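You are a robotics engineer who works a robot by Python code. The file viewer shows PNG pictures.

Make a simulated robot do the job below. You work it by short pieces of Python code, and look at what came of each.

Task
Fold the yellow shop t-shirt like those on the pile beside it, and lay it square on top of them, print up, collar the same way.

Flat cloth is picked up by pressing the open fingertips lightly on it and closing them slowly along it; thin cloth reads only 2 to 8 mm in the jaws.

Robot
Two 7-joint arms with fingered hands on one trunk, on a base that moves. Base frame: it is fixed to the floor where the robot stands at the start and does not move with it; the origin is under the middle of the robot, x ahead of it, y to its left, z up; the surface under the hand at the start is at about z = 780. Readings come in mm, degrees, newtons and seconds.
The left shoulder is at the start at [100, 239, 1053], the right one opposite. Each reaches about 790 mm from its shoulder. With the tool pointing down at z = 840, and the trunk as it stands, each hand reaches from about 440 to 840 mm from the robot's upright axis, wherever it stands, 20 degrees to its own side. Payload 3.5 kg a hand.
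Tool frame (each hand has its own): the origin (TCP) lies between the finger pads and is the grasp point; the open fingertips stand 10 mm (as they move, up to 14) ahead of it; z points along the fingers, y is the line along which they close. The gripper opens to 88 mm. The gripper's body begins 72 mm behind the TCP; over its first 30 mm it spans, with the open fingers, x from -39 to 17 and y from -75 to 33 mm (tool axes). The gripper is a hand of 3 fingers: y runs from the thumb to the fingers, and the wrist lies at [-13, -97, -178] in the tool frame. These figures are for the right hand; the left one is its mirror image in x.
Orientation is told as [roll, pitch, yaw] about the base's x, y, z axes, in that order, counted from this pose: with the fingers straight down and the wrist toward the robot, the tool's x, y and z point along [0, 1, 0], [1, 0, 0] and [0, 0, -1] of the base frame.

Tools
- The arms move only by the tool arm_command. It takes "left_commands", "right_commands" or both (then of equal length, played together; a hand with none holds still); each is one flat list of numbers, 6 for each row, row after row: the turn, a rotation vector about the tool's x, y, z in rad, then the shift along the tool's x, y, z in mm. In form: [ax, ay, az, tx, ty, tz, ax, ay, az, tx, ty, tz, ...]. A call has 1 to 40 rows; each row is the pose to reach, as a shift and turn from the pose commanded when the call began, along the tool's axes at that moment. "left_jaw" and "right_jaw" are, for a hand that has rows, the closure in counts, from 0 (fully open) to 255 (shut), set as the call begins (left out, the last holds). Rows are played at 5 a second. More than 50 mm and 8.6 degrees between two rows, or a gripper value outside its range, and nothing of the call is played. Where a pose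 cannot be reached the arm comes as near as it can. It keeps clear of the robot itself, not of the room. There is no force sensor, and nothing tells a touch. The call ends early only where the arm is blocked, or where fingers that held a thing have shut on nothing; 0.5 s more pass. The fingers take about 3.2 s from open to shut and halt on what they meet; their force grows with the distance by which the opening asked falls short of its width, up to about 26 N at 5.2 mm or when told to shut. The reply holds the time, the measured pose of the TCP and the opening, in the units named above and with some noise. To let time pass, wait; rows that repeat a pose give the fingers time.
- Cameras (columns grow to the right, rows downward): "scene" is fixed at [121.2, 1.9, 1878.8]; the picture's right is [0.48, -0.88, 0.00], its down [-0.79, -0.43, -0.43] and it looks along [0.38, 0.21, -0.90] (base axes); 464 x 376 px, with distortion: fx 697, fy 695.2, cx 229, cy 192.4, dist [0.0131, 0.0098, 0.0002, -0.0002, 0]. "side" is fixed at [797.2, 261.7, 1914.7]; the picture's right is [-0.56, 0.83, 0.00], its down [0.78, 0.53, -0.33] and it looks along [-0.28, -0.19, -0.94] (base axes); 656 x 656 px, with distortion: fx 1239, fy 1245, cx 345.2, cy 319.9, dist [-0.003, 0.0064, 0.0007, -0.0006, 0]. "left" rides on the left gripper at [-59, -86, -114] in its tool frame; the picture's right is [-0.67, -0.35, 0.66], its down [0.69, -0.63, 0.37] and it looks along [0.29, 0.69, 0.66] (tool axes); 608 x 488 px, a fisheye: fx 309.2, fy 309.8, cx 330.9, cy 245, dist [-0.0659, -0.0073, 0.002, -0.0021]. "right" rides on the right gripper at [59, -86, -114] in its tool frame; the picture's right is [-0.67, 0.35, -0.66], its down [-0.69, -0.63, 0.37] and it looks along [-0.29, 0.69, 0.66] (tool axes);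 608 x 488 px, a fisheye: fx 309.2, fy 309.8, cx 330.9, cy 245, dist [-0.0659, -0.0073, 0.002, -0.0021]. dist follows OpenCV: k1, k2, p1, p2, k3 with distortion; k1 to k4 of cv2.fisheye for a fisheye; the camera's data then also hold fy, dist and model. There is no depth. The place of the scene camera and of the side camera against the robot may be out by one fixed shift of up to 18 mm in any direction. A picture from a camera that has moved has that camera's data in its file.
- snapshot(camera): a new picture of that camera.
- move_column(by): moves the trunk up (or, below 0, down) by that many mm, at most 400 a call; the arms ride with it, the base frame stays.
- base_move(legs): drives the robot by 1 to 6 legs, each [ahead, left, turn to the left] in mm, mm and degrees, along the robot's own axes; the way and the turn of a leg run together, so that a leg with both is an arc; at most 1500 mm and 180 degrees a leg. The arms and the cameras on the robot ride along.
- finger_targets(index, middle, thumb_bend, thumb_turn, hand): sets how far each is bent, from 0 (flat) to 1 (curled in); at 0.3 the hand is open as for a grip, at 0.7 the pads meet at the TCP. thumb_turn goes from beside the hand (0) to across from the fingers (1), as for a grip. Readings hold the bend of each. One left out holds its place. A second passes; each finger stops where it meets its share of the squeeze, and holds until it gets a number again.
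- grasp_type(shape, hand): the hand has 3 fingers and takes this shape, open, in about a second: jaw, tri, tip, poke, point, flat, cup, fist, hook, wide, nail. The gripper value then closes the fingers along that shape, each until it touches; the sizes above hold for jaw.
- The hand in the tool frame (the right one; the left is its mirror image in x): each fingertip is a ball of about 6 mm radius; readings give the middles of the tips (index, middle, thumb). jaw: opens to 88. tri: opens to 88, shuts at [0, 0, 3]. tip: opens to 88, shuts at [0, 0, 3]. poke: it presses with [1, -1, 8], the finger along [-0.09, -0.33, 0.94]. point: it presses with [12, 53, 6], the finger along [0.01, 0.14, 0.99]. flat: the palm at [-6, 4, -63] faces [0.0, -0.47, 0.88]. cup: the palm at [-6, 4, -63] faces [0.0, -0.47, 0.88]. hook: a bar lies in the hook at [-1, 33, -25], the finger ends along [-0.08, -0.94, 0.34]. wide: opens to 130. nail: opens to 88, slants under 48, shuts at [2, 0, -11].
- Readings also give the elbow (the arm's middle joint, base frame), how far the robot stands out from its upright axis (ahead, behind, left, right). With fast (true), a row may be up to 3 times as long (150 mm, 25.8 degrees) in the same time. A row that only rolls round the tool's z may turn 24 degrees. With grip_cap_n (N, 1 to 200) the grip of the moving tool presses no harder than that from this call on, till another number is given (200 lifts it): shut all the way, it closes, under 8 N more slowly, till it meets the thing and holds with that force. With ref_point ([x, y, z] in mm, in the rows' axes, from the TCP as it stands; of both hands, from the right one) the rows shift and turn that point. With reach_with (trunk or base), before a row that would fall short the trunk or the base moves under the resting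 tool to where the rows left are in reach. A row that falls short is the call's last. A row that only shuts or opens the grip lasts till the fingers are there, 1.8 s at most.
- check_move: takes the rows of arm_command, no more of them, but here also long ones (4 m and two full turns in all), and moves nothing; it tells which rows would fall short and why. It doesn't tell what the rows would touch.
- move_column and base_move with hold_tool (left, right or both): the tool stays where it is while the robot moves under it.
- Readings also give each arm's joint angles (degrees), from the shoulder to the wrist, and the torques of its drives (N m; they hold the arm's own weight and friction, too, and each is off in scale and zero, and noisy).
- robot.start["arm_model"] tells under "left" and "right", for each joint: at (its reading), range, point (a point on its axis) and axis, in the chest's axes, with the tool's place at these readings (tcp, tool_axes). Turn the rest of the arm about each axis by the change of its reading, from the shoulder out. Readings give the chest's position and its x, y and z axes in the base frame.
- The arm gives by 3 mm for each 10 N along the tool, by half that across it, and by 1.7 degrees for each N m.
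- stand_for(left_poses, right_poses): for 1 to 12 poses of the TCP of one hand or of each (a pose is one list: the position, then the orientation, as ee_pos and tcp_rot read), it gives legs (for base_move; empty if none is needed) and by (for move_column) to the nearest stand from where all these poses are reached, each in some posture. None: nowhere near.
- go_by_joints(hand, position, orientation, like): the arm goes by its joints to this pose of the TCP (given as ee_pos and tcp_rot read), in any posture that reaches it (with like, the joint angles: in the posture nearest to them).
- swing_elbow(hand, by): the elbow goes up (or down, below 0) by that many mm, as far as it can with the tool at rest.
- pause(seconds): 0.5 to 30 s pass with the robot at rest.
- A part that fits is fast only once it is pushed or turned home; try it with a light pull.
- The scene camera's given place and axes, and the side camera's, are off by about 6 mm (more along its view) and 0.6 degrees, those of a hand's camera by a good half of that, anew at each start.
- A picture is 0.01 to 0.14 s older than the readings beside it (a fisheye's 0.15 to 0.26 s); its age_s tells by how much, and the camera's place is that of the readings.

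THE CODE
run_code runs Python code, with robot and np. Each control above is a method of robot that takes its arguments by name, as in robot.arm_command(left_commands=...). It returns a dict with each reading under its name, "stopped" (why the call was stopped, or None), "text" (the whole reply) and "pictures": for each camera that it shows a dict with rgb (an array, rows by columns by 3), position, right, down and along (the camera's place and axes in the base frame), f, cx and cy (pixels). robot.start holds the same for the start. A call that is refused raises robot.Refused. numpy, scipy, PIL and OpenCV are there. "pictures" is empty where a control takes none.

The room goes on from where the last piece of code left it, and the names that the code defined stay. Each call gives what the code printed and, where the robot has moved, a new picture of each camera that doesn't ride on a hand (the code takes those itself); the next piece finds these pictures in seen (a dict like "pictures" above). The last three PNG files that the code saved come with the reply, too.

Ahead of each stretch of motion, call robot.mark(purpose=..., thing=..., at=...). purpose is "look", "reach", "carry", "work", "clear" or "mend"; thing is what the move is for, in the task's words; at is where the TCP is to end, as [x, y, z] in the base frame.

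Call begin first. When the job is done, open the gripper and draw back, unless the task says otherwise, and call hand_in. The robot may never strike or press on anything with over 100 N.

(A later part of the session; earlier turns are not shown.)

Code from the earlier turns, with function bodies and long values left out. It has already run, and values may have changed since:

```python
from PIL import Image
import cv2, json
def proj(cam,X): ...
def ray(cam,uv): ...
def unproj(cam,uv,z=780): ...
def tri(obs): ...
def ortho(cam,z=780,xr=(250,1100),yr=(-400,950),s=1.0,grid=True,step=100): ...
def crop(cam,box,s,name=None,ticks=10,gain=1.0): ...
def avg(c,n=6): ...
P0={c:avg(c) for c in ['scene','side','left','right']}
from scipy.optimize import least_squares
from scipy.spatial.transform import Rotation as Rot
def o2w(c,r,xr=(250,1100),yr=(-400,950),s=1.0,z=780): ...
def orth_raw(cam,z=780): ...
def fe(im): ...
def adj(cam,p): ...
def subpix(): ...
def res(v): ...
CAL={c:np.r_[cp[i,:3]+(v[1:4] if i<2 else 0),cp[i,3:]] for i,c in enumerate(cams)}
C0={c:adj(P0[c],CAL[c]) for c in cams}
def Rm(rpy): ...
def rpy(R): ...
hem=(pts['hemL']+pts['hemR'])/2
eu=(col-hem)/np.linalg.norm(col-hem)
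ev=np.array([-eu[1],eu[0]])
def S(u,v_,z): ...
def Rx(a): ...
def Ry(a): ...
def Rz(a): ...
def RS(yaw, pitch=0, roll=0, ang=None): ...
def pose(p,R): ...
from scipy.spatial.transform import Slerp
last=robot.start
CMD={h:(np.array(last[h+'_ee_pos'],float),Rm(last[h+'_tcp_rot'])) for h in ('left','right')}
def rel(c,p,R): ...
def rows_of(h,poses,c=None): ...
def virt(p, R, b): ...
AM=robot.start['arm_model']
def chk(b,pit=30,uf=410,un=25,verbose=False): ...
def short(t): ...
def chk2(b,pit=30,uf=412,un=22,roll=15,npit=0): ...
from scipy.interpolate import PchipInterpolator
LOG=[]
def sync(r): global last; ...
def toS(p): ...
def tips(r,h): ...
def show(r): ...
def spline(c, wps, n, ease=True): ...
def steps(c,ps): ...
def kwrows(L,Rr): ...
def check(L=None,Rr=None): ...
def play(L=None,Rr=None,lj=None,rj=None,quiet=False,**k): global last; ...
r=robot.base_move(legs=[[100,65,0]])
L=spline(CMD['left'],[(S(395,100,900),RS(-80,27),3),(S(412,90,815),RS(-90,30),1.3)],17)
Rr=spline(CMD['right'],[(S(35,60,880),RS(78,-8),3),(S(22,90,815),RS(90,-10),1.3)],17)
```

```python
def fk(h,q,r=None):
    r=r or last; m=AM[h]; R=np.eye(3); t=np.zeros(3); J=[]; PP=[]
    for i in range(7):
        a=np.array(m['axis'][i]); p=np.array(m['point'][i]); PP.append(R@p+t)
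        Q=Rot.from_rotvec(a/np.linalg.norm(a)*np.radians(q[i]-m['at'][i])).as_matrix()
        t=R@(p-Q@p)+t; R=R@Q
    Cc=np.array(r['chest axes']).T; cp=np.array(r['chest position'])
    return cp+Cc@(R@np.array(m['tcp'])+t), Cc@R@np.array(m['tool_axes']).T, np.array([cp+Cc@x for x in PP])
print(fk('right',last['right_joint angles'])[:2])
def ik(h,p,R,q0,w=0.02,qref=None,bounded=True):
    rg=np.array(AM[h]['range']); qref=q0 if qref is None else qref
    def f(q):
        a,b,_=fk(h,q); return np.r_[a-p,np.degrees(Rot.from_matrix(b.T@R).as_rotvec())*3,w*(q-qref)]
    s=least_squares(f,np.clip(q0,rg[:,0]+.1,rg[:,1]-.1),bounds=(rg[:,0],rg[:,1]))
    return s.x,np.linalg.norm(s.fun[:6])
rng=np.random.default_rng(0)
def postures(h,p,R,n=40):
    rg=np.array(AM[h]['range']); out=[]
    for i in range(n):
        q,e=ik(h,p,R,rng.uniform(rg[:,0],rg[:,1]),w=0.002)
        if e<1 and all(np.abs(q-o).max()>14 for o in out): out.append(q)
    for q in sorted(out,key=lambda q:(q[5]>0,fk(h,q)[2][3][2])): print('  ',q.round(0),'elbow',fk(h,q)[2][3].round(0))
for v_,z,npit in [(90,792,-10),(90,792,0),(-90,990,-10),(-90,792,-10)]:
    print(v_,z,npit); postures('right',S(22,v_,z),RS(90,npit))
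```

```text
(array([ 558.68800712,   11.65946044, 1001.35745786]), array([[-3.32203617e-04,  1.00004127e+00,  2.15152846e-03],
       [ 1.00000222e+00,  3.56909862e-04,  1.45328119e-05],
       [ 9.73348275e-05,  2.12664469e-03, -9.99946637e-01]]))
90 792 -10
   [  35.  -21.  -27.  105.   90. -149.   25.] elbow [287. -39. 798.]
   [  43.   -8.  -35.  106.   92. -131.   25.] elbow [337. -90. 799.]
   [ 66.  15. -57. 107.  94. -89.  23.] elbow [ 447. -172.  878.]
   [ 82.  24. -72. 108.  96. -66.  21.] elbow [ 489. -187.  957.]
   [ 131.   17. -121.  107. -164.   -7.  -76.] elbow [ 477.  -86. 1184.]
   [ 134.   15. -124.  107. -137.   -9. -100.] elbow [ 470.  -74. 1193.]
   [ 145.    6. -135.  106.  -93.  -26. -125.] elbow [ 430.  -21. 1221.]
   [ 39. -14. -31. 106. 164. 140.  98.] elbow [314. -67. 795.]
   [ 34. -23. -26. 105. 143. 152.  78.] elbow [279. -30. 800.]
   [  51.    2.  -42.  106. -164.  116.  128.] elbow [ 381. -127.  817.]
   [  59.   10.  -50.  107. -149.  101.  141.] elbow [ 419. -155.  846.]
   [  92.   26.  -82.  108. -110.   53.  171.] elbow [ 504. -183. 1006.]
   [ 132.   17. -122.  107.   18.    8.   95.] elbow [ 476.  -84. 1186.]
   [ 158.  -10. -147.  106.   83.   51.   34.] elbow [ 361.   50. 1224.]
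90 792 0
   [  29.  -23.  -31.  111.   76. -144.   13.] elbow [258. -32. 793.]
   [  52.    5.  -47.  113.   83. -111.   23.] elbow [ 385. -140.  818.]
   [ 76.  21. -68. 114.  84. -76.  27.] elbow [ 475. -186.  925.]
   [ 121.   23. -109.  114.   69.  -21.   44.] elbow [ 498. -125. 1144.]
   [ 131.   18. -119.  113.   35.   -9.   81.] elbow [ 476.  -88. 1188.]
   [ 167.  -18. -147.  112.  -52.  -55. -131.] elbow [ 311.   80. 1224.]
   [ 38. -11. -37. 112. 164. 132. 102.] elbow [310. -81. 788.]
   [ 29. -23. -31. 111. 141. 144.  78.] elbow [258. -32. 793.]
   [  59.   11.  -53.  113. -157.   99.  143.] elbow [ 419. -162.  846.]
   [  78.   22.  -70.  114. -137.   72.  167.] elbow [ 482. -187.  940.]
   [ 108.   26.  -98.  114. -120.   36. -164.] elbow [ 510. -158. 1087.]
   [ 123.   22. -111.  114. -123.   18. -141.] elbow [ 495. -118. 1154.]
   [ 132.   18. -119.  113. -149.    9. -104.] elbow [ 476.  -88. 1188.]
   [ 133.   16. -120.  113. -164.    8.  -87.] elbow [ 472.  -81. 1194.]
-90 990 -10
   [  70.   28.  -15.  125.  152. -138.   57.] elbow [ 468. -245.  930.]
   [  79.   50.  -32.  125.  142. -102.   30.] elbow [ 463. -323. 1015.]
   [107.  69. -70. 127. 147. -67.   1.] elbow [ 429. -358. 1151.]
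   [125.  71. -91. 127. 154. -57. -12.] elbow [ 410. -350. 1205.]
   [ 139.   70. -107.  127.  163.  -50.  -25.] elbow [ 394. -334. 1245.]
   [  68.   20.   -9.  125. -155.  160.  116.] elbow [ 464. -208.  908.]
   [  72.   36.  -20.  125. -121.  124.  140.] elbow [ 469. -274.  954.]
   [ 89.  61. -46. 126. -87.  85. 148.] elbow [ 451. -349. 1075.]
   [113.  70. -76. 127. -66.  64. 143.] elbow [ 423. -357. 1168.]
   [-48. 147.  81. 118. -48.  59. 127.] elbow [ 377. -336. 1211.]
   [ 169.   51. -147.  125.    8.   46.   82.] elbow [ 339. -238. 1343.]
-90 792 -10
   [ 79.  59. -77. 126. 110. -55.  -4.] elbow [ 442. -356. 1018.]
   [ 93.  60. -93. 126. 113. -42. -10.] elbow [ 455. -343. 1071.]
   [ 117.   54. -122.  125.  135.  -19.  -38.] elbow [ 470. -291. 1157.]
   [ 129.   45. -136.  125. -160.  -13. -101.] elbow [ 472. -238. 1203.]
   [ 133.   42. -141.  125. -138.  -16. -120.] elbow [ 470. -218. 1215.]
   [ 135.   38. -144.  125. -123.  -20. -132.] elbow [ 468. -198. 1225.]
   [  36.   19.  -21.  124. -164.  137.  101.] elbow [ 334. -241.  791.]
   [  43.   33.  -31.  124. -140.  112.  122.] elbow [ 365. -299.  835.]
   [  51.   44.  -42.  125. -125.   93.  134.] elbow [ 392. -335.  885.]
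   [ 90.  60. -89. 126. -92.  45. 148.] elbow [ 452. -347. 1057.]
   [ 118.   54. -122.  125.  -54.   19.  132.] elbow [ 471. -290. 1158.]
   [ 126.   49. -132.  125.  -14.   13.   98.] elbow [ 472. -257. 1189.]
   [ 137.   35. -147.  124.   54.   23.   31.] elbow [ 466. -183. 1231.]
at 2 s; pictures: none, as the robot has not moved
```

```python
for v_,z,roll in [(90,792,0),(-90,990,0),(-90,792,10)]:
    print('left',v_,z); postures('left',S(412,v_,z),RS(-90,30,roll),30)
print('mid'); postures('left',S(222,65,795),RS(0,0,-20),30); print(); postures('right',S(222,-65,795),RS(0,0,20),30)
```

```text
left 90 792
   [ 62.  31. -18.  64.  86. -76. -56.] elbow [446. 397. 904.]
   [  96.  -11.   99.   66.    3. -101. -104.] elbow [473. 179. 985.]
   [ 108.   -6.  126.   65.  -20.  -89. -120.] elbow [ 486.  182. 1043.]
   [ 109.   47. -127.   65. -164.  -24. -117.] elbow [ 490.  399. 1108.]
   [ 116.   39. -147.   65. -124.  -31. -139.] elbow [ 497.  359. 1131.]
   [  61.   16.    7.   64. -164.   92.   65.] elbow [442. 337. 876.]
   [  62.   28.  -12.   64. -142.   80.   78.] elbow [444. 386. 895.]
   [ 85. -11.  78.  66. 132. 106.  22.] elbow [463. 193. 944.]
   [  74.   47.  -54.   65. -100.   52.   94.] elbow [458. 442. 975.]
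   [103.  -9. 114.  65. 113.  95.  10.] elbow [ 480.  178. 1017.]
   [116.   2. 147.  65.  96.  77.   5.] elbow [ 495.  205. 1087.]
   [ 104.   49. -117.   65.  -17.   24.   65.] elbow [ 486.  414. 1094.]
   [ 109.   47. -127.   65.    3.   24.   51.] elbow [ 490.  399. 1108.]
   [ 112.   44. -135.   65.   20.   26.   39.] elbow [ 493.  384. 1119.]
left -90 990
   [ 94.   7.   2.  47.  64. -96. -38.] elbow [ 500.  235. 1021.]
   [ 96.  19. -26.  48.  85. -84. -34.] elbow [ 508.  277. 1044.]
   [104.  28. -56.  48. 106. -68. -36.] elbow [ 510.  304. 1087.]
   [111.  32. -77.  48. 122. -58. -40.] elbow [ 506.  309. 1121.]
   [ 135.   21. -147.   48. -149.  -42.  -83.] elbow [ 475.  242. 1204.]
   [ 95.  -1.  23.  48. 164. 101.  73.] elbow [ 490.  201. 1020.]
   [  96.   19.  -27.   48. -142.   83.   98.] elbow [ 509.  279. 1045.]
   [111. -14.  76.  48. 122.  98.  54.] elbow [ 466.  139. 1065.]
   [ 100.   25.  -45.   48. -124.   75.  104.] elbow [ 510.  297. 1069.]
   [ 105.   29.  -59.   48. -108.   67.  107.] elbow [ 509.  306. 1091.]
   [135.  -5. 147.  48.  79.  71.  48.] elbow [ 453.  146. 1166.]
   [ 123.   31. -108.   48.  -50.   45.  102.] elbow [ 495.  294. 1168.]
   [ 129.   28. -126.   48.  -23.   41.   92.] elbow [ 486.  274. 1189.]
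left -90 792
   [ 82.   3.  -9.  36.  52. -73. -53.] elbow [479. 228. 954.]
   [ 85. -10.  34.  36.  18. -77. -67.] elbow [464. 183. 956.]
   [ 84.   9. -29.  36.  67. -67. -49.] elbow [488. 247. 966.]
   [ 91.  17. -63.  37.  93. -55. -46.] elbow [501. 266. 999.]
   [109. -15. 123.  37. -51. -59. -96.] elbow [ 465.  143. 1033.]
   [101.  19. -96.  37. 123. -42. -52.] elbow [ 506.  261. 1039.]
   [ 106.   18. -111.   37.  140.  -37.  -58.] elbow [ 506.  252. 1055.]
   [ 114.   10. -147.   36. -164.  -31.  -83.] elbow [ 499.  217. 1079.]
   [ 83.  -7.  22.  36. 164.  77.  74.] elbow [468. 195. 952.]
   [ 86. -12.  44.  37. 147.  76.  67.] elbow [462. 173. 962.]
   [  84.   10.  -34.   36. -146.   66.   96.] elbow [490. 251. 969.]
   [101. -17.  97.  37. 113.  67.  55.] elbow [ 460.  143. 1007.]
   [ 96.  18. -80.  37. -97.  48. 107.] elbow [ 505.  266. 1021.]
   [114. -10. 147.  36.  80.  51.  53.] elbow [ 473.  153. 1056.]
mid
   [  35.   23.  -14.  121.   55. -110.   84.] elbow [328. 393. 795.]
   [  35.  -23.   16.  121.   29. -116.   40.] elbow [292. 176. 796.]
   [ 49.  51. -40. 122.  59. -90. 105.] elbow [377. 495. 902.]
   [ 77.  66. -76. 123.  55. -70. 123.] elbow [ 419.  512. 1027.]
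   [  34.   20.  -12.  121.  162.  111. -170.] elbow [324. 381. 789.]
   [  75.   66.  -74.  123. -164.   71.  -97.] elbow [ 417.  513. 1020.]
   [  94.   67.  -97.  123. -163.   61.  -80.] elbow [ 436.  496. 1082.]
   [ 106.   65. -111.  123. -164.   55.  -68.] elbow [ 446.  477. 1120.]

   [  43.    5.  -18.  107.   47. -107.   71.] elbow [ 357. -163.  797.]
   [  39.  -23.    3.  107.   28. -109.   42.] elbow [306. -38. 806.]
   [ 54.  28. -39. 108.  57. -94.  90.] elbow [ 414. -256.  858.]
   [  44.    9.  -22.  107.  163.  106. -172.] elbow [ 367. -183.  803.]
   [ 39. -23.   3. 107. 137. 109. 152.] elbow [306. -38. 806.]
   [  73.   43.  -64.  109. -163.   76. -117.] elbow [ 460. -296.  956.]
   [  92.   48.  -87.  109. -156.   61.  -95.] elbow [ 484. -290. 1043.]
   [ 127.   35. -131.  108. -162.   34.  -39.] elbow [ 488. -190. 1184.]
at 2 s; pictures: none, as the robot has not moved
```

```python
pR=S(22,90,850); RR=RS(90,-10)
qg,e=ik('right',pR,RR,np.array([85,25,-70,110,100,-66,21.]),w=0.005); print(qg.round(),e,fk('right',qg)[2][3].round())
q0=np.array(last['right_joint angles'])
for s in np.linspace(0,1,11):
    p,R,pp=fk('right',q0+(qg-q0)*s); print(round(s,1),p.round(),'cam',(p+R@np.array([59,-86,-114])).round(),'wrist',pp[5].round(),'elbow',pp[3].round())
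```

```text
[ 89.  26. -69. 110. 104. -68.  25.] 8.468831979998485e-05 [ 502. -185. 1000.]
0.0 [ 559.   12. 1001.] cam [ 472.   71. 1115.] wrist [ 4.610e+02 -1.000e+00  1.179e+03] elbow [ 439. -283. 1230.]
0.1 [494.  67. 970.] cam [ 462.   96. 1119.] wrist [ 468.   10. 1163.] elbow [ 454. -272. 1214.]
0.2 [431. 124. 976.] cam [ 466.  116. 1127.] wrist [ 472.   22. 1147.] elbow [ 468. -262. 1195.]
0.3 [ 395.  176. 1012.] cam [ 487.  129. 1127.] wrist [ 476.   33. 1131.] elbow [ 480. -251. 1174.]
0.4 [ 398.  220. 1055.] cam [ 514.  133. 1109.] wrist [ 479.   43. 1114.] elbow [ 490. -241. 1151.]
0.5 [ 434.  250. 1079.] cam [ 532.  131. 1072.] wrist [ 480.   54. 1098.] elbow [ 498. -232. 1128.]
0.6 [ 485.  266. 1066.] cam [ 530.  124. 1025.] wrist [ 481.   64. 1082.] elbow [ 504. -222. 1103.]
0.7 [ 521.  266. 1016.] cam [505. 116. 983.] wrist [ 480.   73. 1066.] elbow [ 507. -213. 1078.]
0.8 [522. 251. 948.] cam [465. 108. 959.] wrist [ 479.   83. 1051.] elbow [ 508. -203. 1052.]
0.9 [485. 226. 885.] cam [424. 104. 957.] wrist [ 477.   92. 1037.] elbow [ 506. -194. 1026.]
1.0 [421. 191. 850.] cam [392. 101. 973.] wrist [ 475.  100. 1023.] elbow [ 502. -185. 1000.]
at 2 s; pictures: none, as the robot has not moved
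```

```python
robot.mark(purpose='reach',thing='yellow t-shirt, left fold line at the shoulder',at=[float(x) for x in S(410,90,815)])
L=spline(CMD['left'],[(S(393,100,900),RS(-80,27),3),(S(410,90,815),RS(-90,30),1.3)],18)
if check(L,None): r=play(L,None,lj=105)
robot.mark(purpose='reach',thing='yellow t-shirt, left fold line at the hem',at=[float(x) for x in pR])
r=robot.go_by_joints(hand='right',position=[float(x) for x in pR],orientation=[float(x) for x in rpy(RR)],like=[float(x) for x in qg])
last=r; CMD['right']=(pR,RR); show(r)
def snap(c):
    p=robot.snapshot(camera=c)['pictures'][c]
    return adj(p,CAL[c]) if c in('scene','side') else p
def save(p,name,s=2): Image.fromarray(p['rgb']).resize((int(p['rgb'].shape[1]*s),int(p['rgb'].shape[0]*s)),Image.BICUBIC).save(name)
P1={c:snap(c) for c in ('left','right')}
save(P1['left'],'a.png'); save(P1['right'],'b.png')
```

```text
steps (np.float64(35.1), np.float64(7.9)) None
every row is in reach
t 7.1 stopped None base [97.5, 65.0, -0.2] chest [149.0, 64.8, 1060.1]
left pos [805.3, 235.9, 816.8] S [409.4  89.7 816.8] err [-0.6 -0.4  1.8] rot [30.1, 0.0, -83.4] w 52.9 elbow [448.0, 419.0, 924.0]
   q [64.5, 37.3, -24.4, 69.6, 90.9, -74.3, -50.6] tau [13.23, 6.74, 3.82, 3.33, 0.19, 0.34, 0.13]
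   tips [[-4.9, 31.7, 3.3], [8.7, 31.7, 3.6], [0.0, -32.4, 2.8]] z [811.5 818.  814.4] bend [0.46, 0.46, 0.46, 0.99]
right pos [562.4, 12.0, 998.1] S [ 142.1 -104.5  998.1] err [ 0.4 -0.5 -0.3] rot [0.0, 0.2, 0.0] w 87.6 elbow [439.0, -283.0, 1231.0]
   q [130.6, 57.4, -88.0, 125.5, -129.2, 96.0, -110.4] tau [11.22, 2.45, 4.37, -2.92, -0.4, -0.2, 0.02]
   tips [[5.1, 48.8, 1.8], [-8.4, 50.0, 3.1], [0.0, -50.5, 0.5]] z [996.1 994.8 997.8] bend [0.3, 0.3, 0.3, 0.97]
t 11.6 stopped None base [97.5, 65.0, -0.2] chest [149.5, 65.3, 1059.3]
left pos [805.4, 236.4, 816.6] S [409.5  90.2 816.6] err [-0.5  0.1  1.6] rot [30.1, 0.0, -83.3] w 52.9 elbow [448.0, 420.0, 923.0]
   q [64.5, 37.4, -24.4, 69.8, 90.9, -74.4, -50.4] tau [13.59, 5.91, 3.91, 3.17, 0.24, 0.32, 0.12]
   tips [[-4.9, 31.7, 3.3], [8.7, 31.7, 3.6], [0.0, -32.4, 2.8]] z [811.3 817.8 814.2] bend [0.46, 0.46, 0.46, 0.99]
right pos [420.6, 191.7, 849.2] S [ 22.1  90.5 849.2] err [ 0.1  0.5 -0.8] rot [10.2, -0.1, 96.6] w 87.9 elbow [504.0, -185.0, 1005.0]
   q [90.4, 26.1, -70.0, 111.4, 103.3, -67.0, 26.0] tau [13.09, 2.91, 5.41, 1.3, 0.04, 0.29, 0.06]
   tips [[5.1, 48.8, 1.8], [-8.4, 50.0, 3.1], [0.0, -50.5, 0.5]] z [848.4 844.7 848.6] bend [0.3, 0.3, 0.3, 0.97]
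at 12 s; pictures: scene, side, a.png, b.png
```

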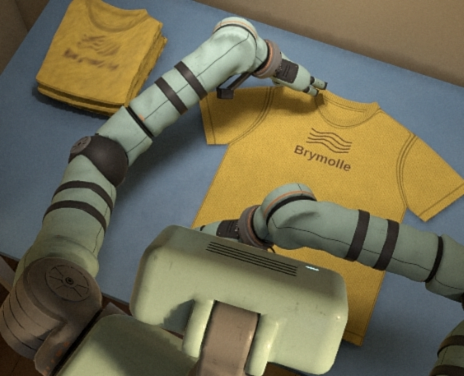

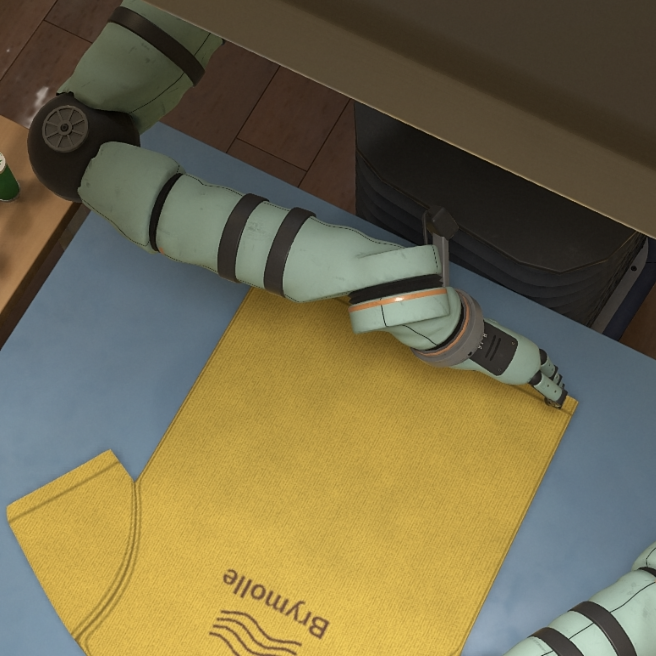

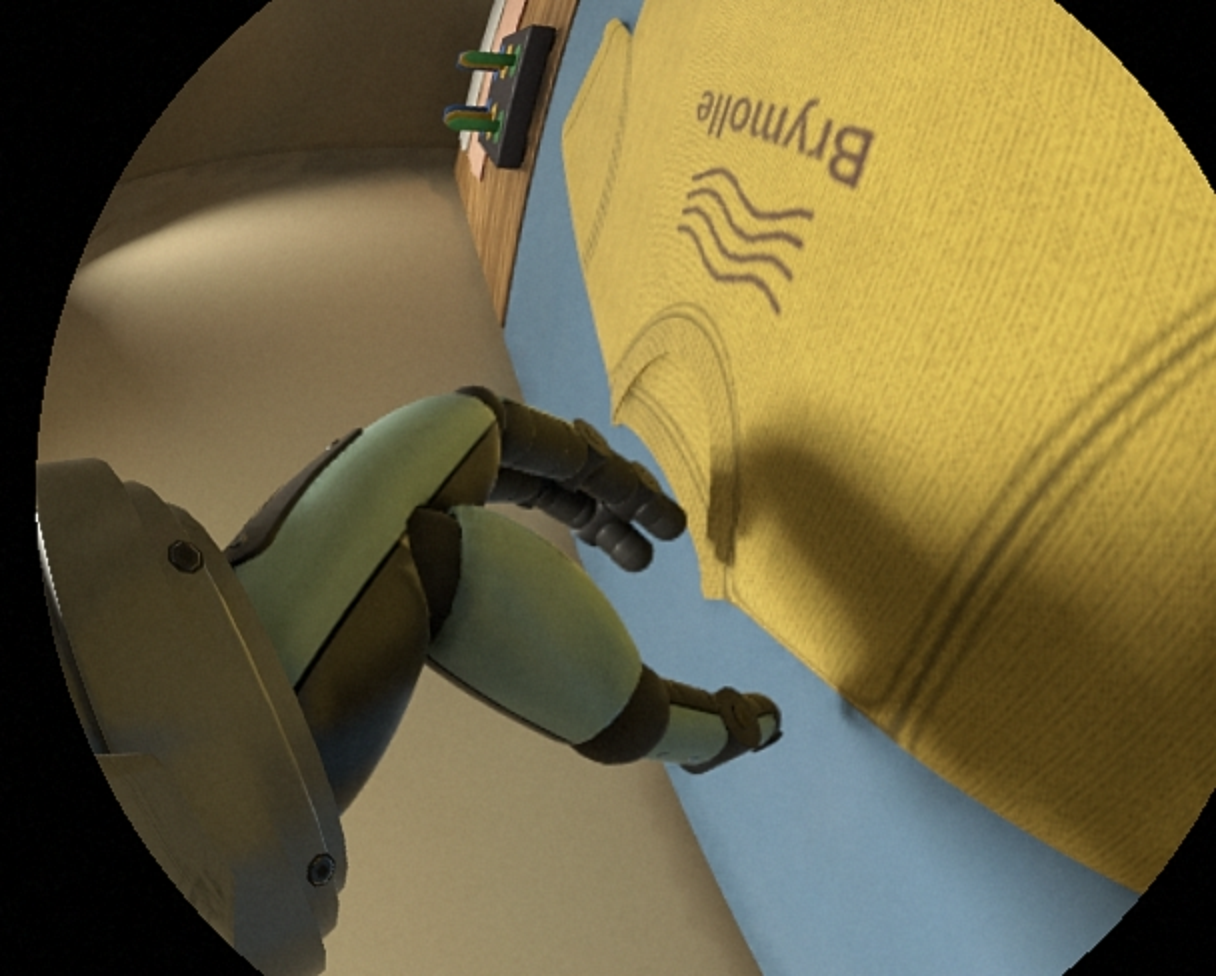

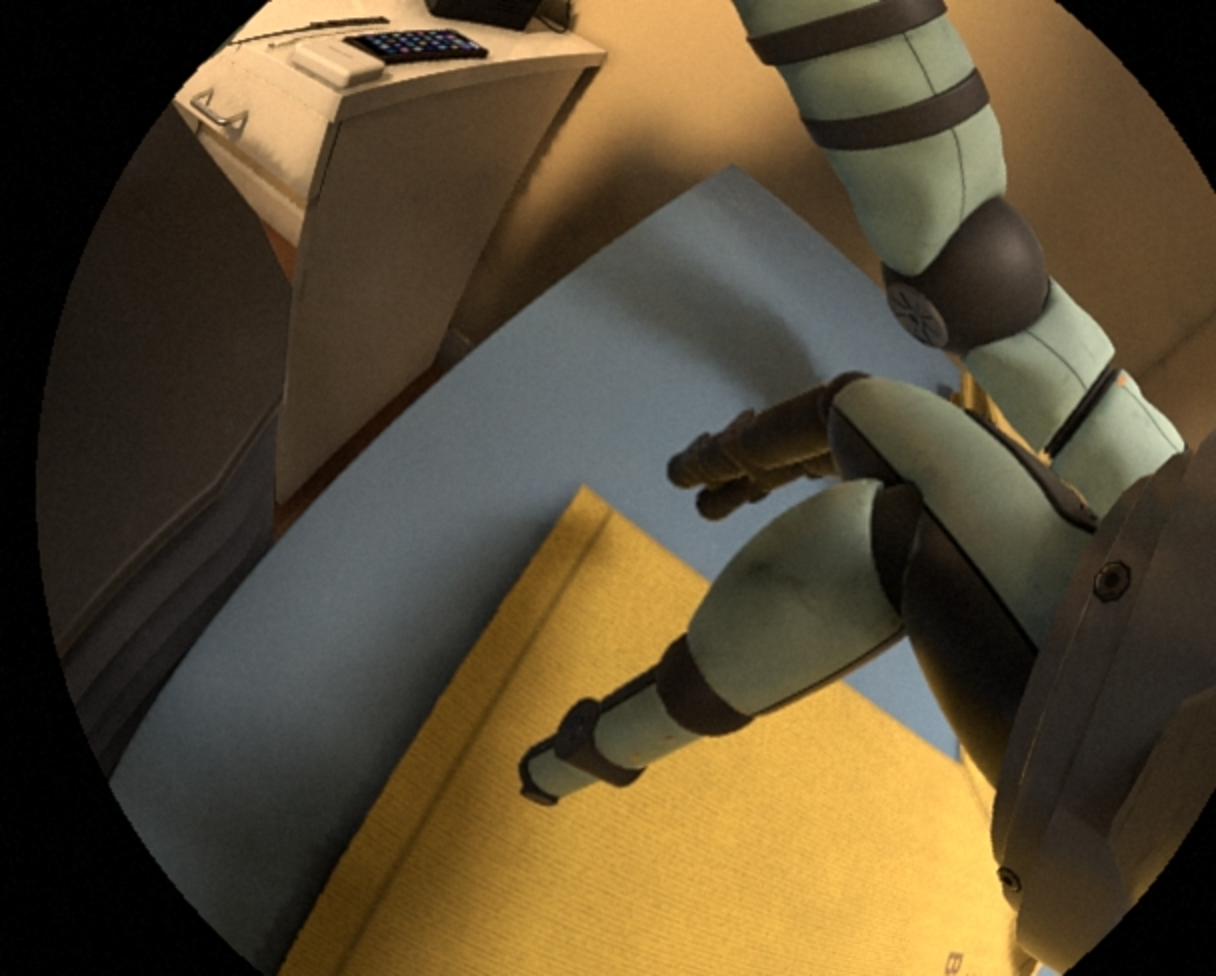

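```python
P1={c:avg(c,4) for c in ('left','right')}
crop(P1['left'],(290,130,490,400),4,'a.png',gain=1.2)
crop(P1['right'],(130,220,330,488),4,'b.png',gain=1.7)
# plane sweep: near left view against side view / start views around the print
def sweep(ca,cb,xr,yr,zs):
    out=[]
    for z in zs:
        A=fe(np.array(ortho(ca,z=z,xr=xr,yr=yr,s=2,grid=False))); B=fe(np.array(ortho(cb,z=z,xr=(xr[0]-10,xr[1]+10),yr=(yr[0]-10,yr[1]+10),s=2,grid=False)))
        m=cv2.matchTemplate(B,A,cv2.TM_CCOEFF_NORMED); _,mx,_,loc=cv2.minMaxLoc(m); out.append((z,round(mx,3),(loc[1]-20)/-2,(loc[0]-20)/-2))
    return out
print(sweep(adj(P1['left'],CAL['left']*0),C0['scene'],(685,770),(80,195),range(778,794,2)))
print(sweep(P1['right'],C0['side'],(380,430),(215,275),range(778,794,2)))
```

```text
[(778, 0.822, -0.5, 8.0), (780, 0.878, -1.0, 4.5), (782, 0.914, -1.0, 1.0), (784, 0.929, -1.5, -2.5), (786, 0.908, -2.0, -5.5), (788, 0.863, -2.0, -9.0), (790, 0.692, -2.5, -10.0), (792, 0.504, -3.5, -10.0)]
[(778, 0.924, 0.5, -3.5), (780, 0.929, 1.0, -2.0), (782, 0.933, 2.0, -0.5), (784, 0.937, 2.5, 1.5), (786, 0.939, 3.0, 3.5), (788, 0.943, 4.0, 5.0), (790, 0.945, 4.5, 6.5), (792, 0.948, 5.0, 8.5)]
at 12 s; pictures: a.png, b.png
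```

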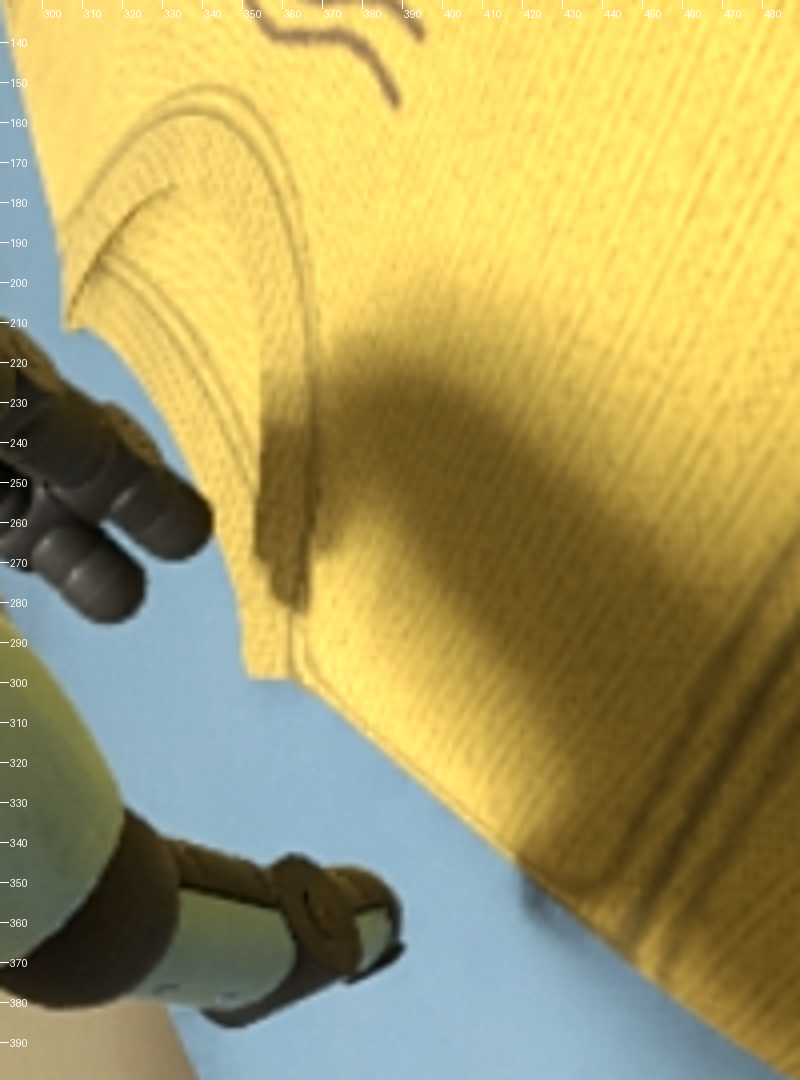

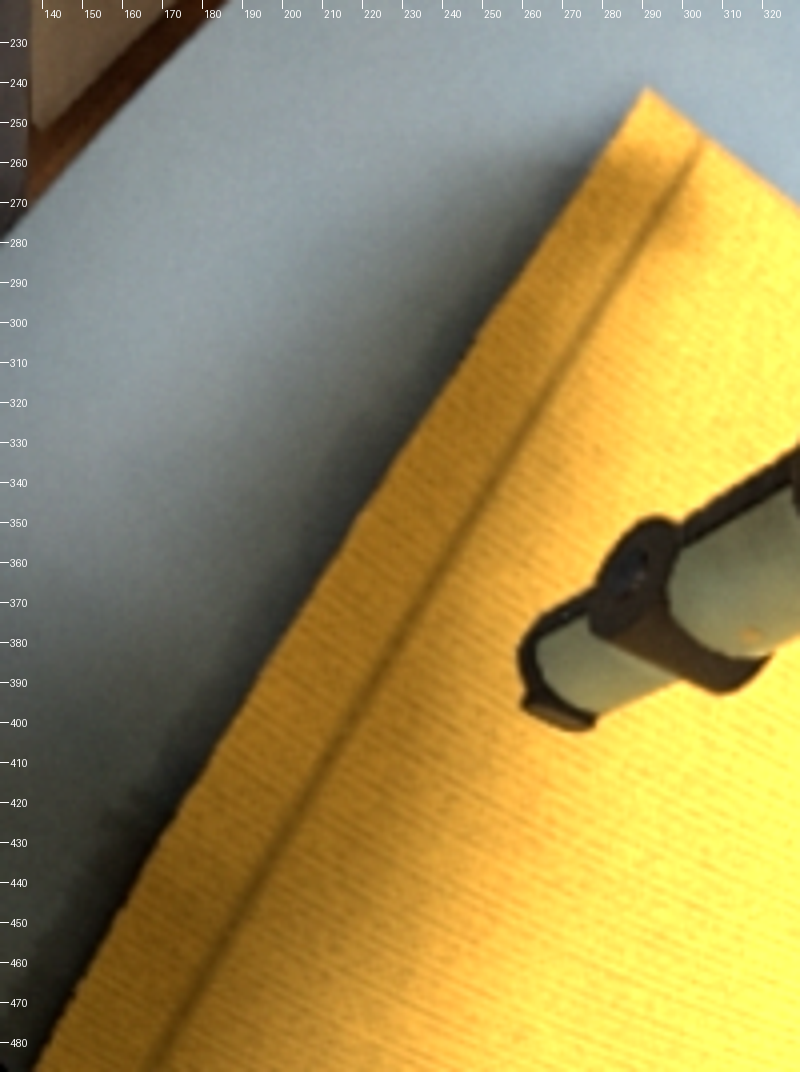

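```python
def jac(h,q):
    p0=fk(h,q)[0]; J=np.zeros((3,7))
    for i in range(7):
        d=np.array(q,float); d[i]+=0.1; J[:,i]=(fk(h,d)[0]-p0)/np.radians(0.1)/1000
    return J
def force(h,r,r0):
    J=jac(h,r[h+'_joint angles']); dt=np.array(r[h+'_joint torques'])-np.array(r0[h+'_joint torques'])
    w=np.array([.3,.3,.5,.5,2,2,2]); return -np.linalg.lstsq(J.T*w[:,None],dt*w,rcond=None)[0]
def brief(r,r0=None):
    for h in ('left','right'):
        print(h,'S',toS(r[h+'_ee_pos']).round(1),'err',(np.array(r[h+'_ee_pos'])-CMD[h][0]).round(1),'low',(tips(r,h)[:,2]-6).round(1),'w',r[h+'_grip_width'],'tips',r[h+'_fingertips'],'F',force(h,r,r0).round(1) if r0 else '')
RL=RS(-90,30,-3); RR=RS(90,-6,1.5)
robot.mark(purpose='reach',thing='yellow t-shirt, left fold line at shoulder and hem',at=[float(x) for x in S(403,90,790)])
L=spline(CMD['left'],[(S(403,90,796),RL,1)],8); Rr=spline(CMD['right'],[(S(20,90,797.5),RR,1)],8)
if check(L,Rr):
    r0=play(L,Rr,rj=105,quiet=True); brief(r0)
    r=play([(S(403,90,793),RL),(S(403,90,791),RL)],[(S(20,90,794.5),RR),(S(20,90,792),RR)],quiet=True); brief(r,r0)
P1={c:snap(c) for c in ('left','right')}
crop(P1['left'],(270,190,470,420),4,'a.png',gain=1.3); crop(P1['right'],(170,190,400,450),4,'b.png',gain=1.7)
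```

```text
steps (np.float64(3.2), np.float64(0.5)) (np.float64(8.3), np.float64(0.7))
every row is in reach
left S [402.1  90.2 797.5] err [-1.   0.1  1.5] low [787.9 794.4 787.3] w 52.9 tips [[-4.9, 31.7, 3.3], [8.7, 31.7, 3.6], [0.0, -32.4, 2.8]] F 
right S [ 19.7  90.5 796.8] err [-0.3  0.4 -0.7] low [789.6 787.8 787.7] w 52.0 tips [[4.7, 31.7, 2.5], [-9.4, 32.3, 2.8], [0.4, -32.6, 2.4]] F 
left S [402.2  90.4 792.5] err [-0.9  0.4  1.5] low [782.9 789.4 782.3] w 52.9 tips [[-4.9, 31.7, 3.3], [8.7, 31.7, 3.6], [0.0, -32.4, 2.8]] F [-0.7  0.9  0.8]
right S [ 19.8  89.9 792.2] err [-0.1 -0.2  0.2] low [785.  783.2 782.6] w 52.2 tips [[4.7, 31.7, 2.5], [-9.4, 32.3, 2.8], [0.6, -32.3, 2.9]] F [ 0.9 -0.3  2.7]
at 14 s; pictures: scene, side, a.png, b.png
```

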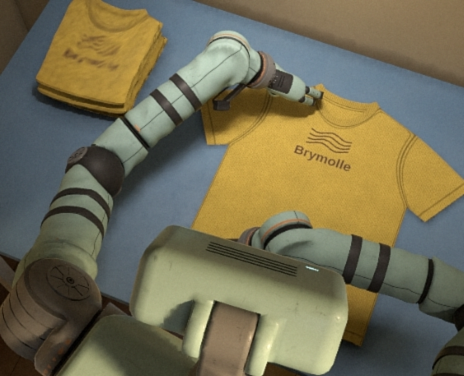

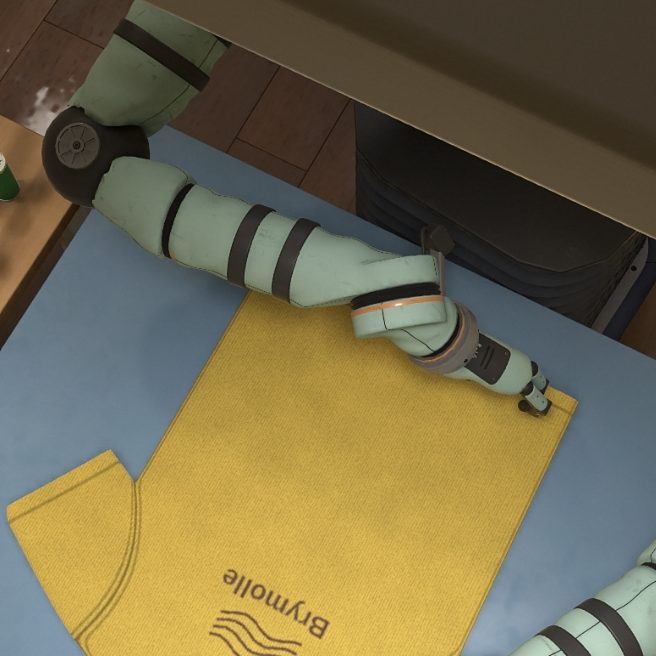

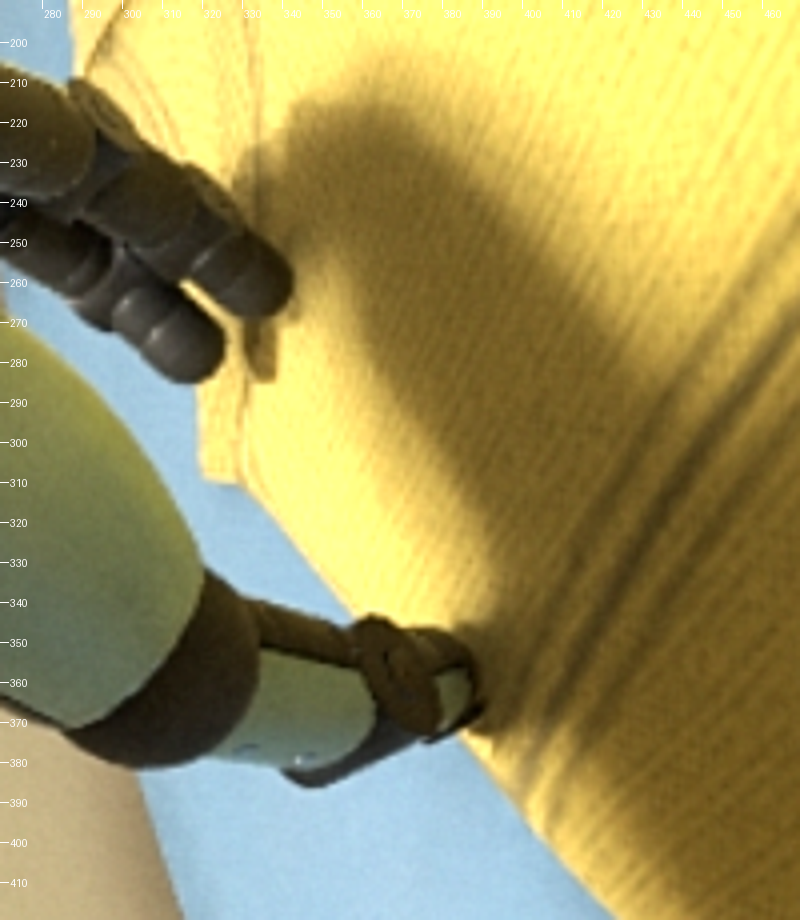

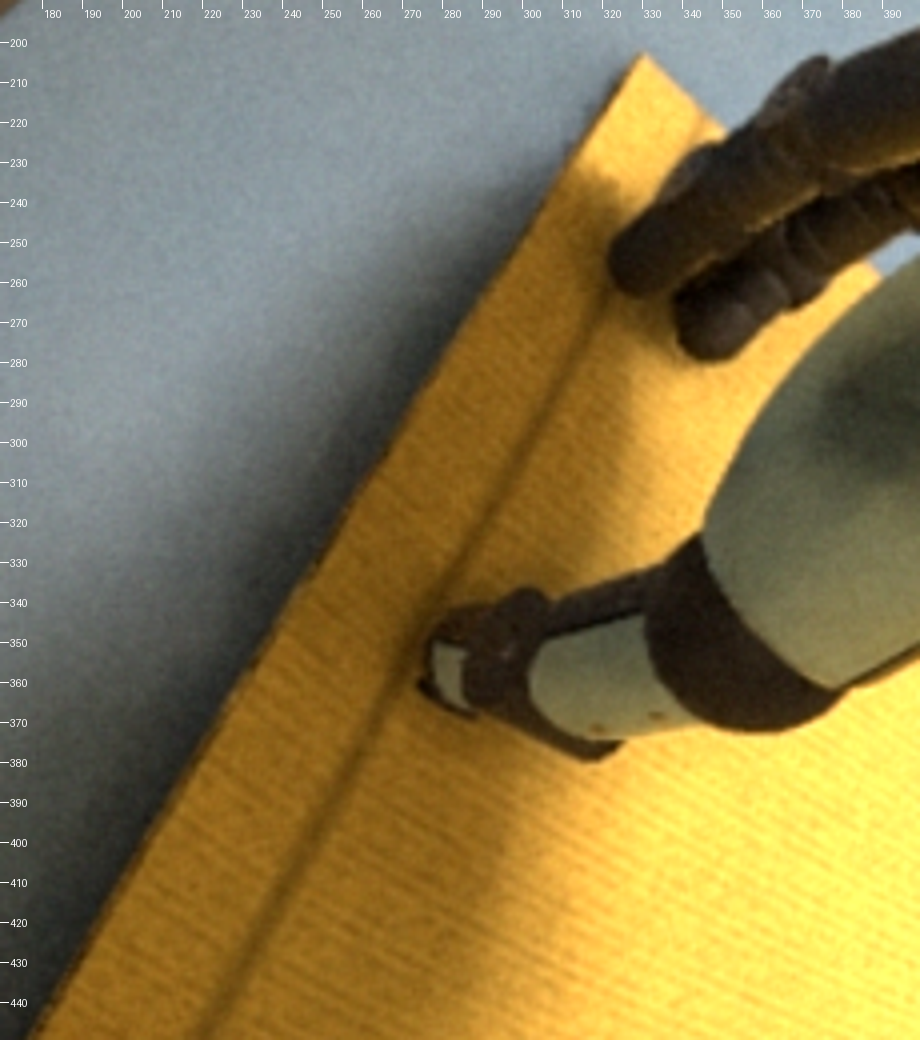

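```python
r=play([(S(403,90,788.5),RL)],[(S(20,90,790.7),RR)],quiet=True); brief(r,r0)
```

```text
left S [402.2  90.4 791.3] err [-0.9  0.3  2.8] low [781.7 788.2 782.7] w 50.6 tips [[-4.9, 31.7, 3.3], [8.7, 31.7, 3.6], [1.2, -33.4, 1.7]] F [-0.9  0.7  2.8]
right S [ 20.2  90.1 791.9] err [0.2 0.1 1.2] low [784.6 782.9 782.3] w 52.2 tips [[4.7, 31.7, 2.5], [-9.4, 32.3, 2.8], [0.6, -32.3, 2.9]] F [ 0.3 -1.6  5.1]
at 15 s; pictures: scene, side
```

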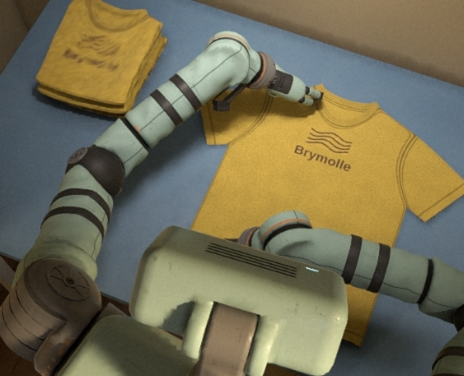

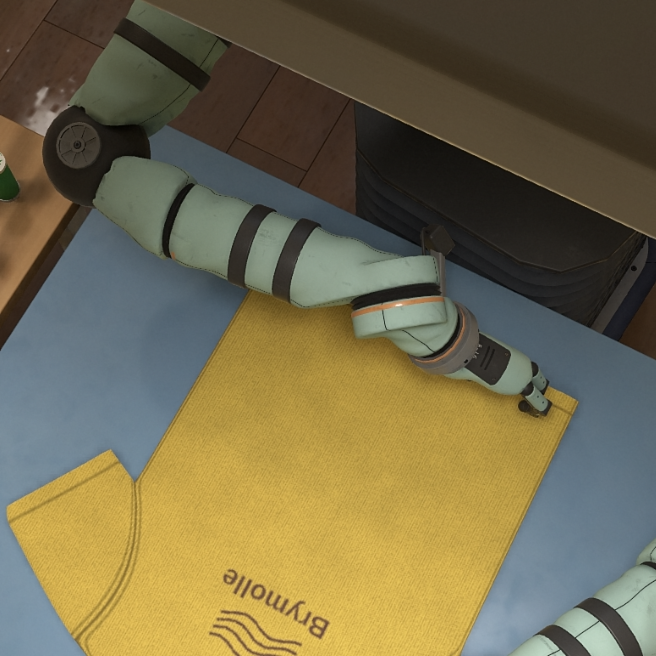

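```python
robot.mark(purpose='reach',thing='yellow t-shirt, pinch the left fold line',at=[float(x) for x in S(403,68,789)])
sh=list(np.linspace(0,22,10)[1:])+[22]
L=[(S(403,90-s,788.7),RL) for s in sh]; Rr=[(S(20,90-s,791),RR) for s in sh]
r=play(L,Rr,lj=255,rj=255,quiet=True); brief(r,r0); print(r['t'])
P1={c:snap(c) for c in ('left','right')}
crop(P1['left'],(230,130,520,420),4,'a.png',gain=1.2); crop(P1['right'],(150,150,440,450),4,'b.png',gain=1.6)
```

```text
left S [401.8  67.3 793.5] err [-1.1 -0.8  4.8] low [781.5 788.9 784.4] w 0.0 tips [[-5.8, 5.6, 3.9], [9.8, 2.5, 4.2], [0.7, -9.5, 3.4]] F [-0.7 -0.8  5.6]
right S [ 19.4  68.2 792.9] err [-0.6  0.1  1.9] low [785.2 782.1 782.4] w 0.0 tips [[5.5, 2.2, 2.4], [-8.6, 5.3, 4.0], [-0.2, -12.2, 4.2]] F [0.3 2.1 6. ]
17.7
at 18 s; pictures: scene, side, a.png, b.png
```

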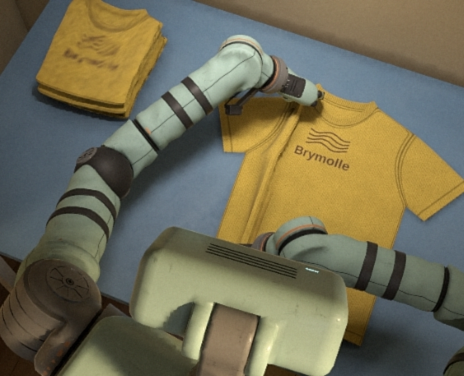

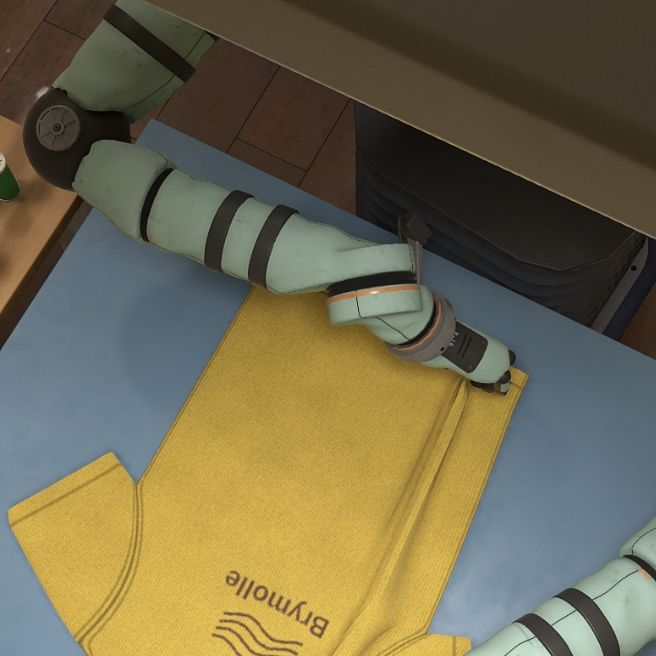

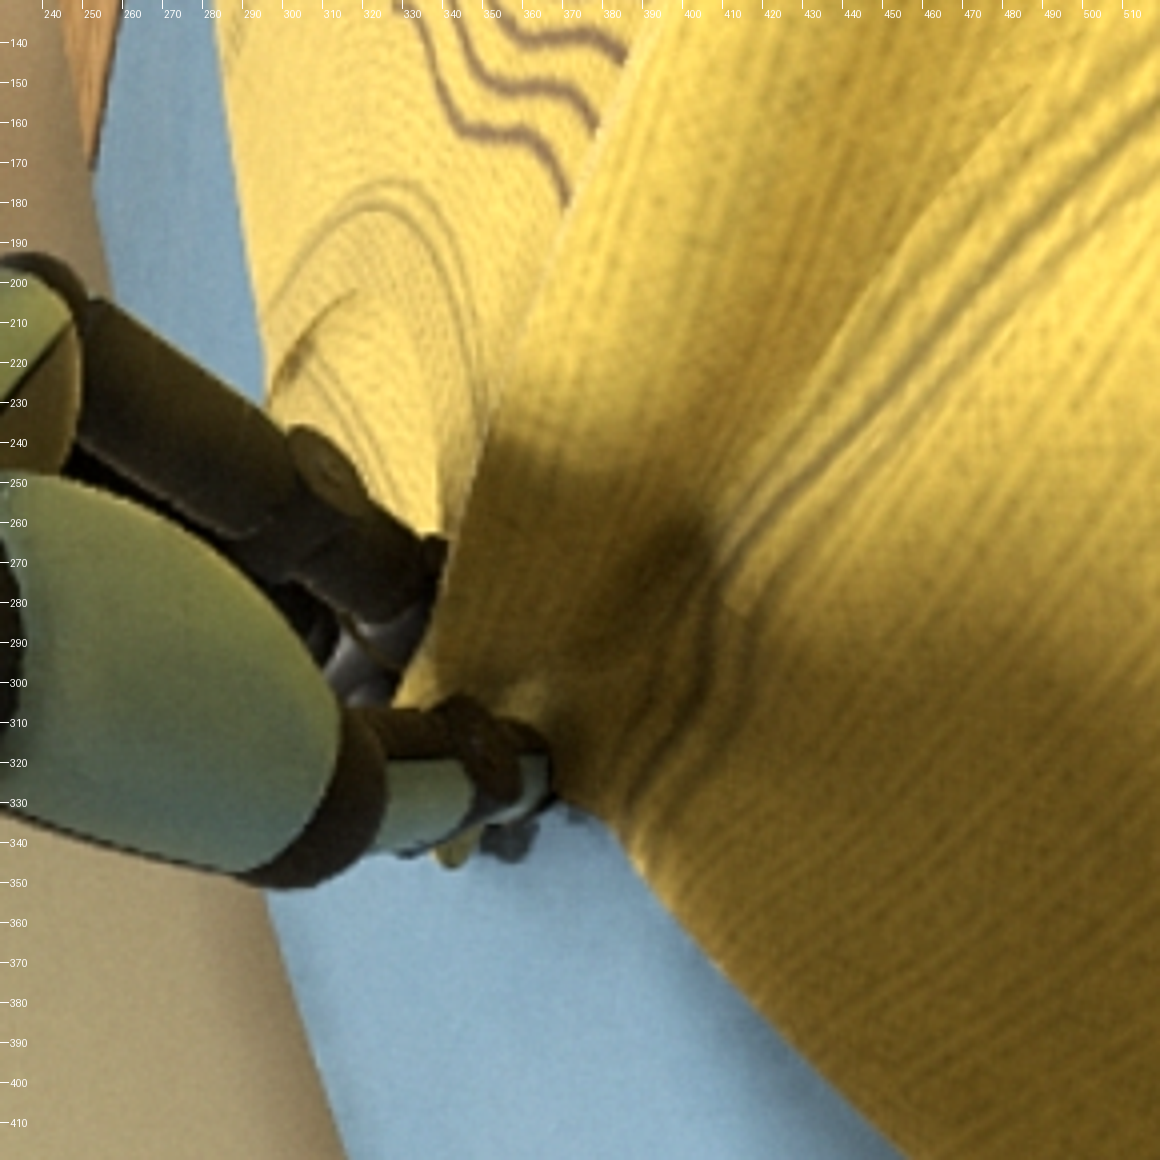

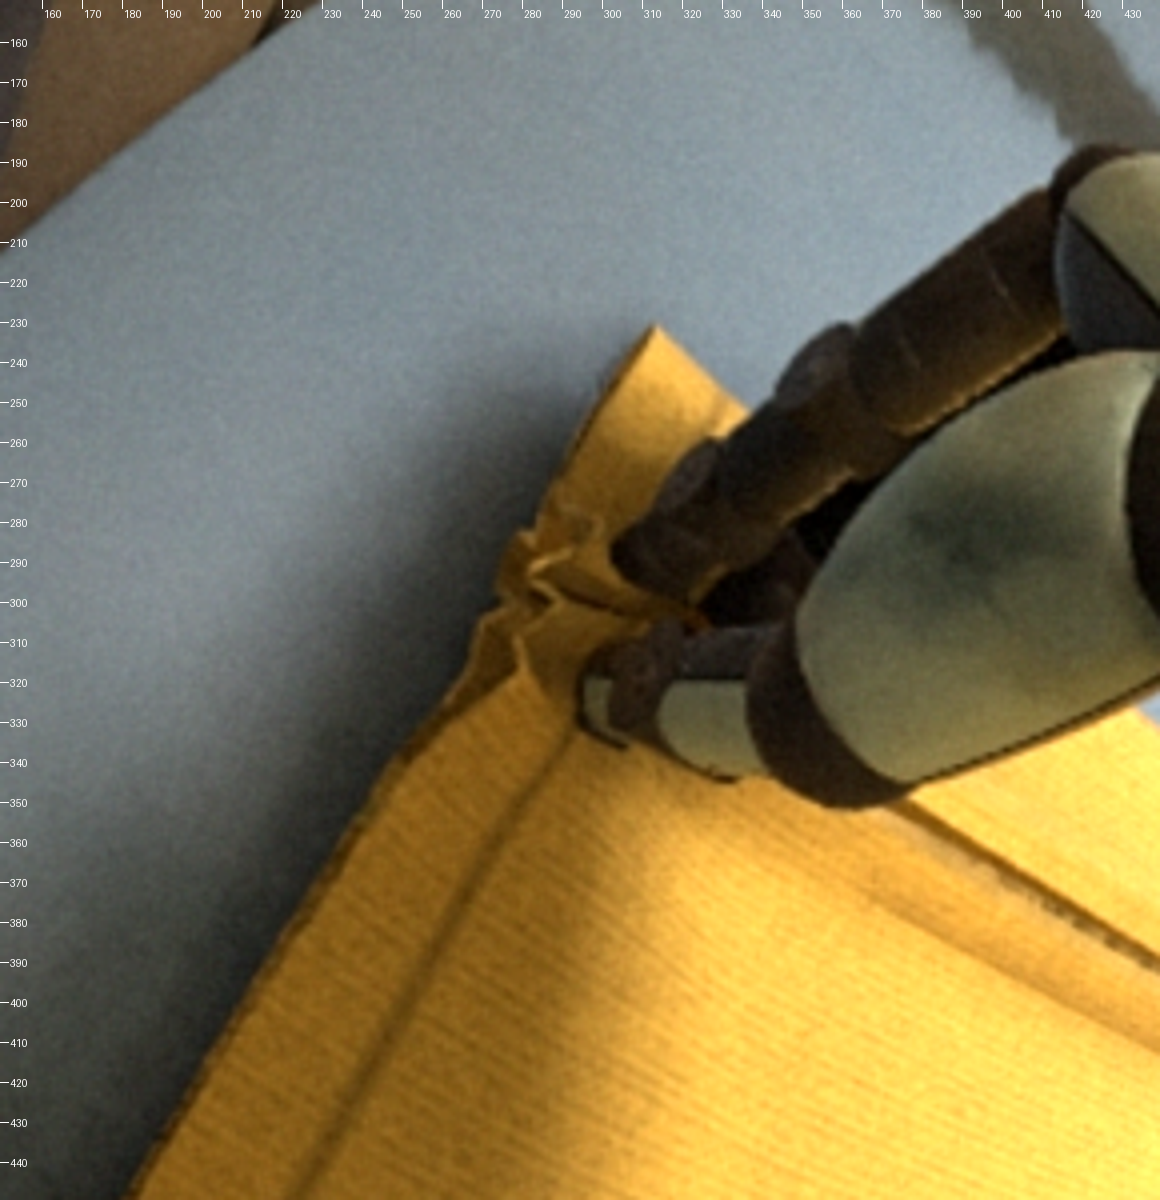

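```python
robot.mark(purpose='work',thing='yellow t-shirt, lift the left fold line so the side hangs',at=[float(x) for x in S(403,25,855)])
L=spline(CMD['left'],[(S(403,63,805),RL,1),(S(404,25,855),RS(-90,30,0),2)],9); Rr=spline(CMD['right'],[(S(20,63,805),RR,1),(S(19,25,855),RS(90,-6,0),2)],9)
if check(L,Rr): r=play(L,Rr,quiet=True); brief(r)
P1={c:snap(c) for c in ('left','right')}
save(P1['left'],'a.png'); crop(P1['right'],(100,100,460,488),3,'b.png',gain=1.6)
```

```text
steps (np.float64(12.9), np.float64(0.6)) (np.float64(13.1), np.float64(0.3))
every row is in reach
left S [402.8  24.8 857.1] err [-1.2 -0.3  2.1] low [844.5 852.5 847.8] w 0.0 tips [[-5.6, 4.0, 4.4], [10.1, 0.7, 4.2], [-0.2, -8.1, 3.7]] F 
right S [ 18.9  24.2 855.3] err [-0.  -0.8  0.3] low [846.7 843.8 846.5] w 0.0 tips [[5.0, 2.0, 3.1], [-8.0, 3.6, 4.7], [0.7, -9.5, 2.9]] F
at 21 s; pictures: scene, side, a.png, b.png
```

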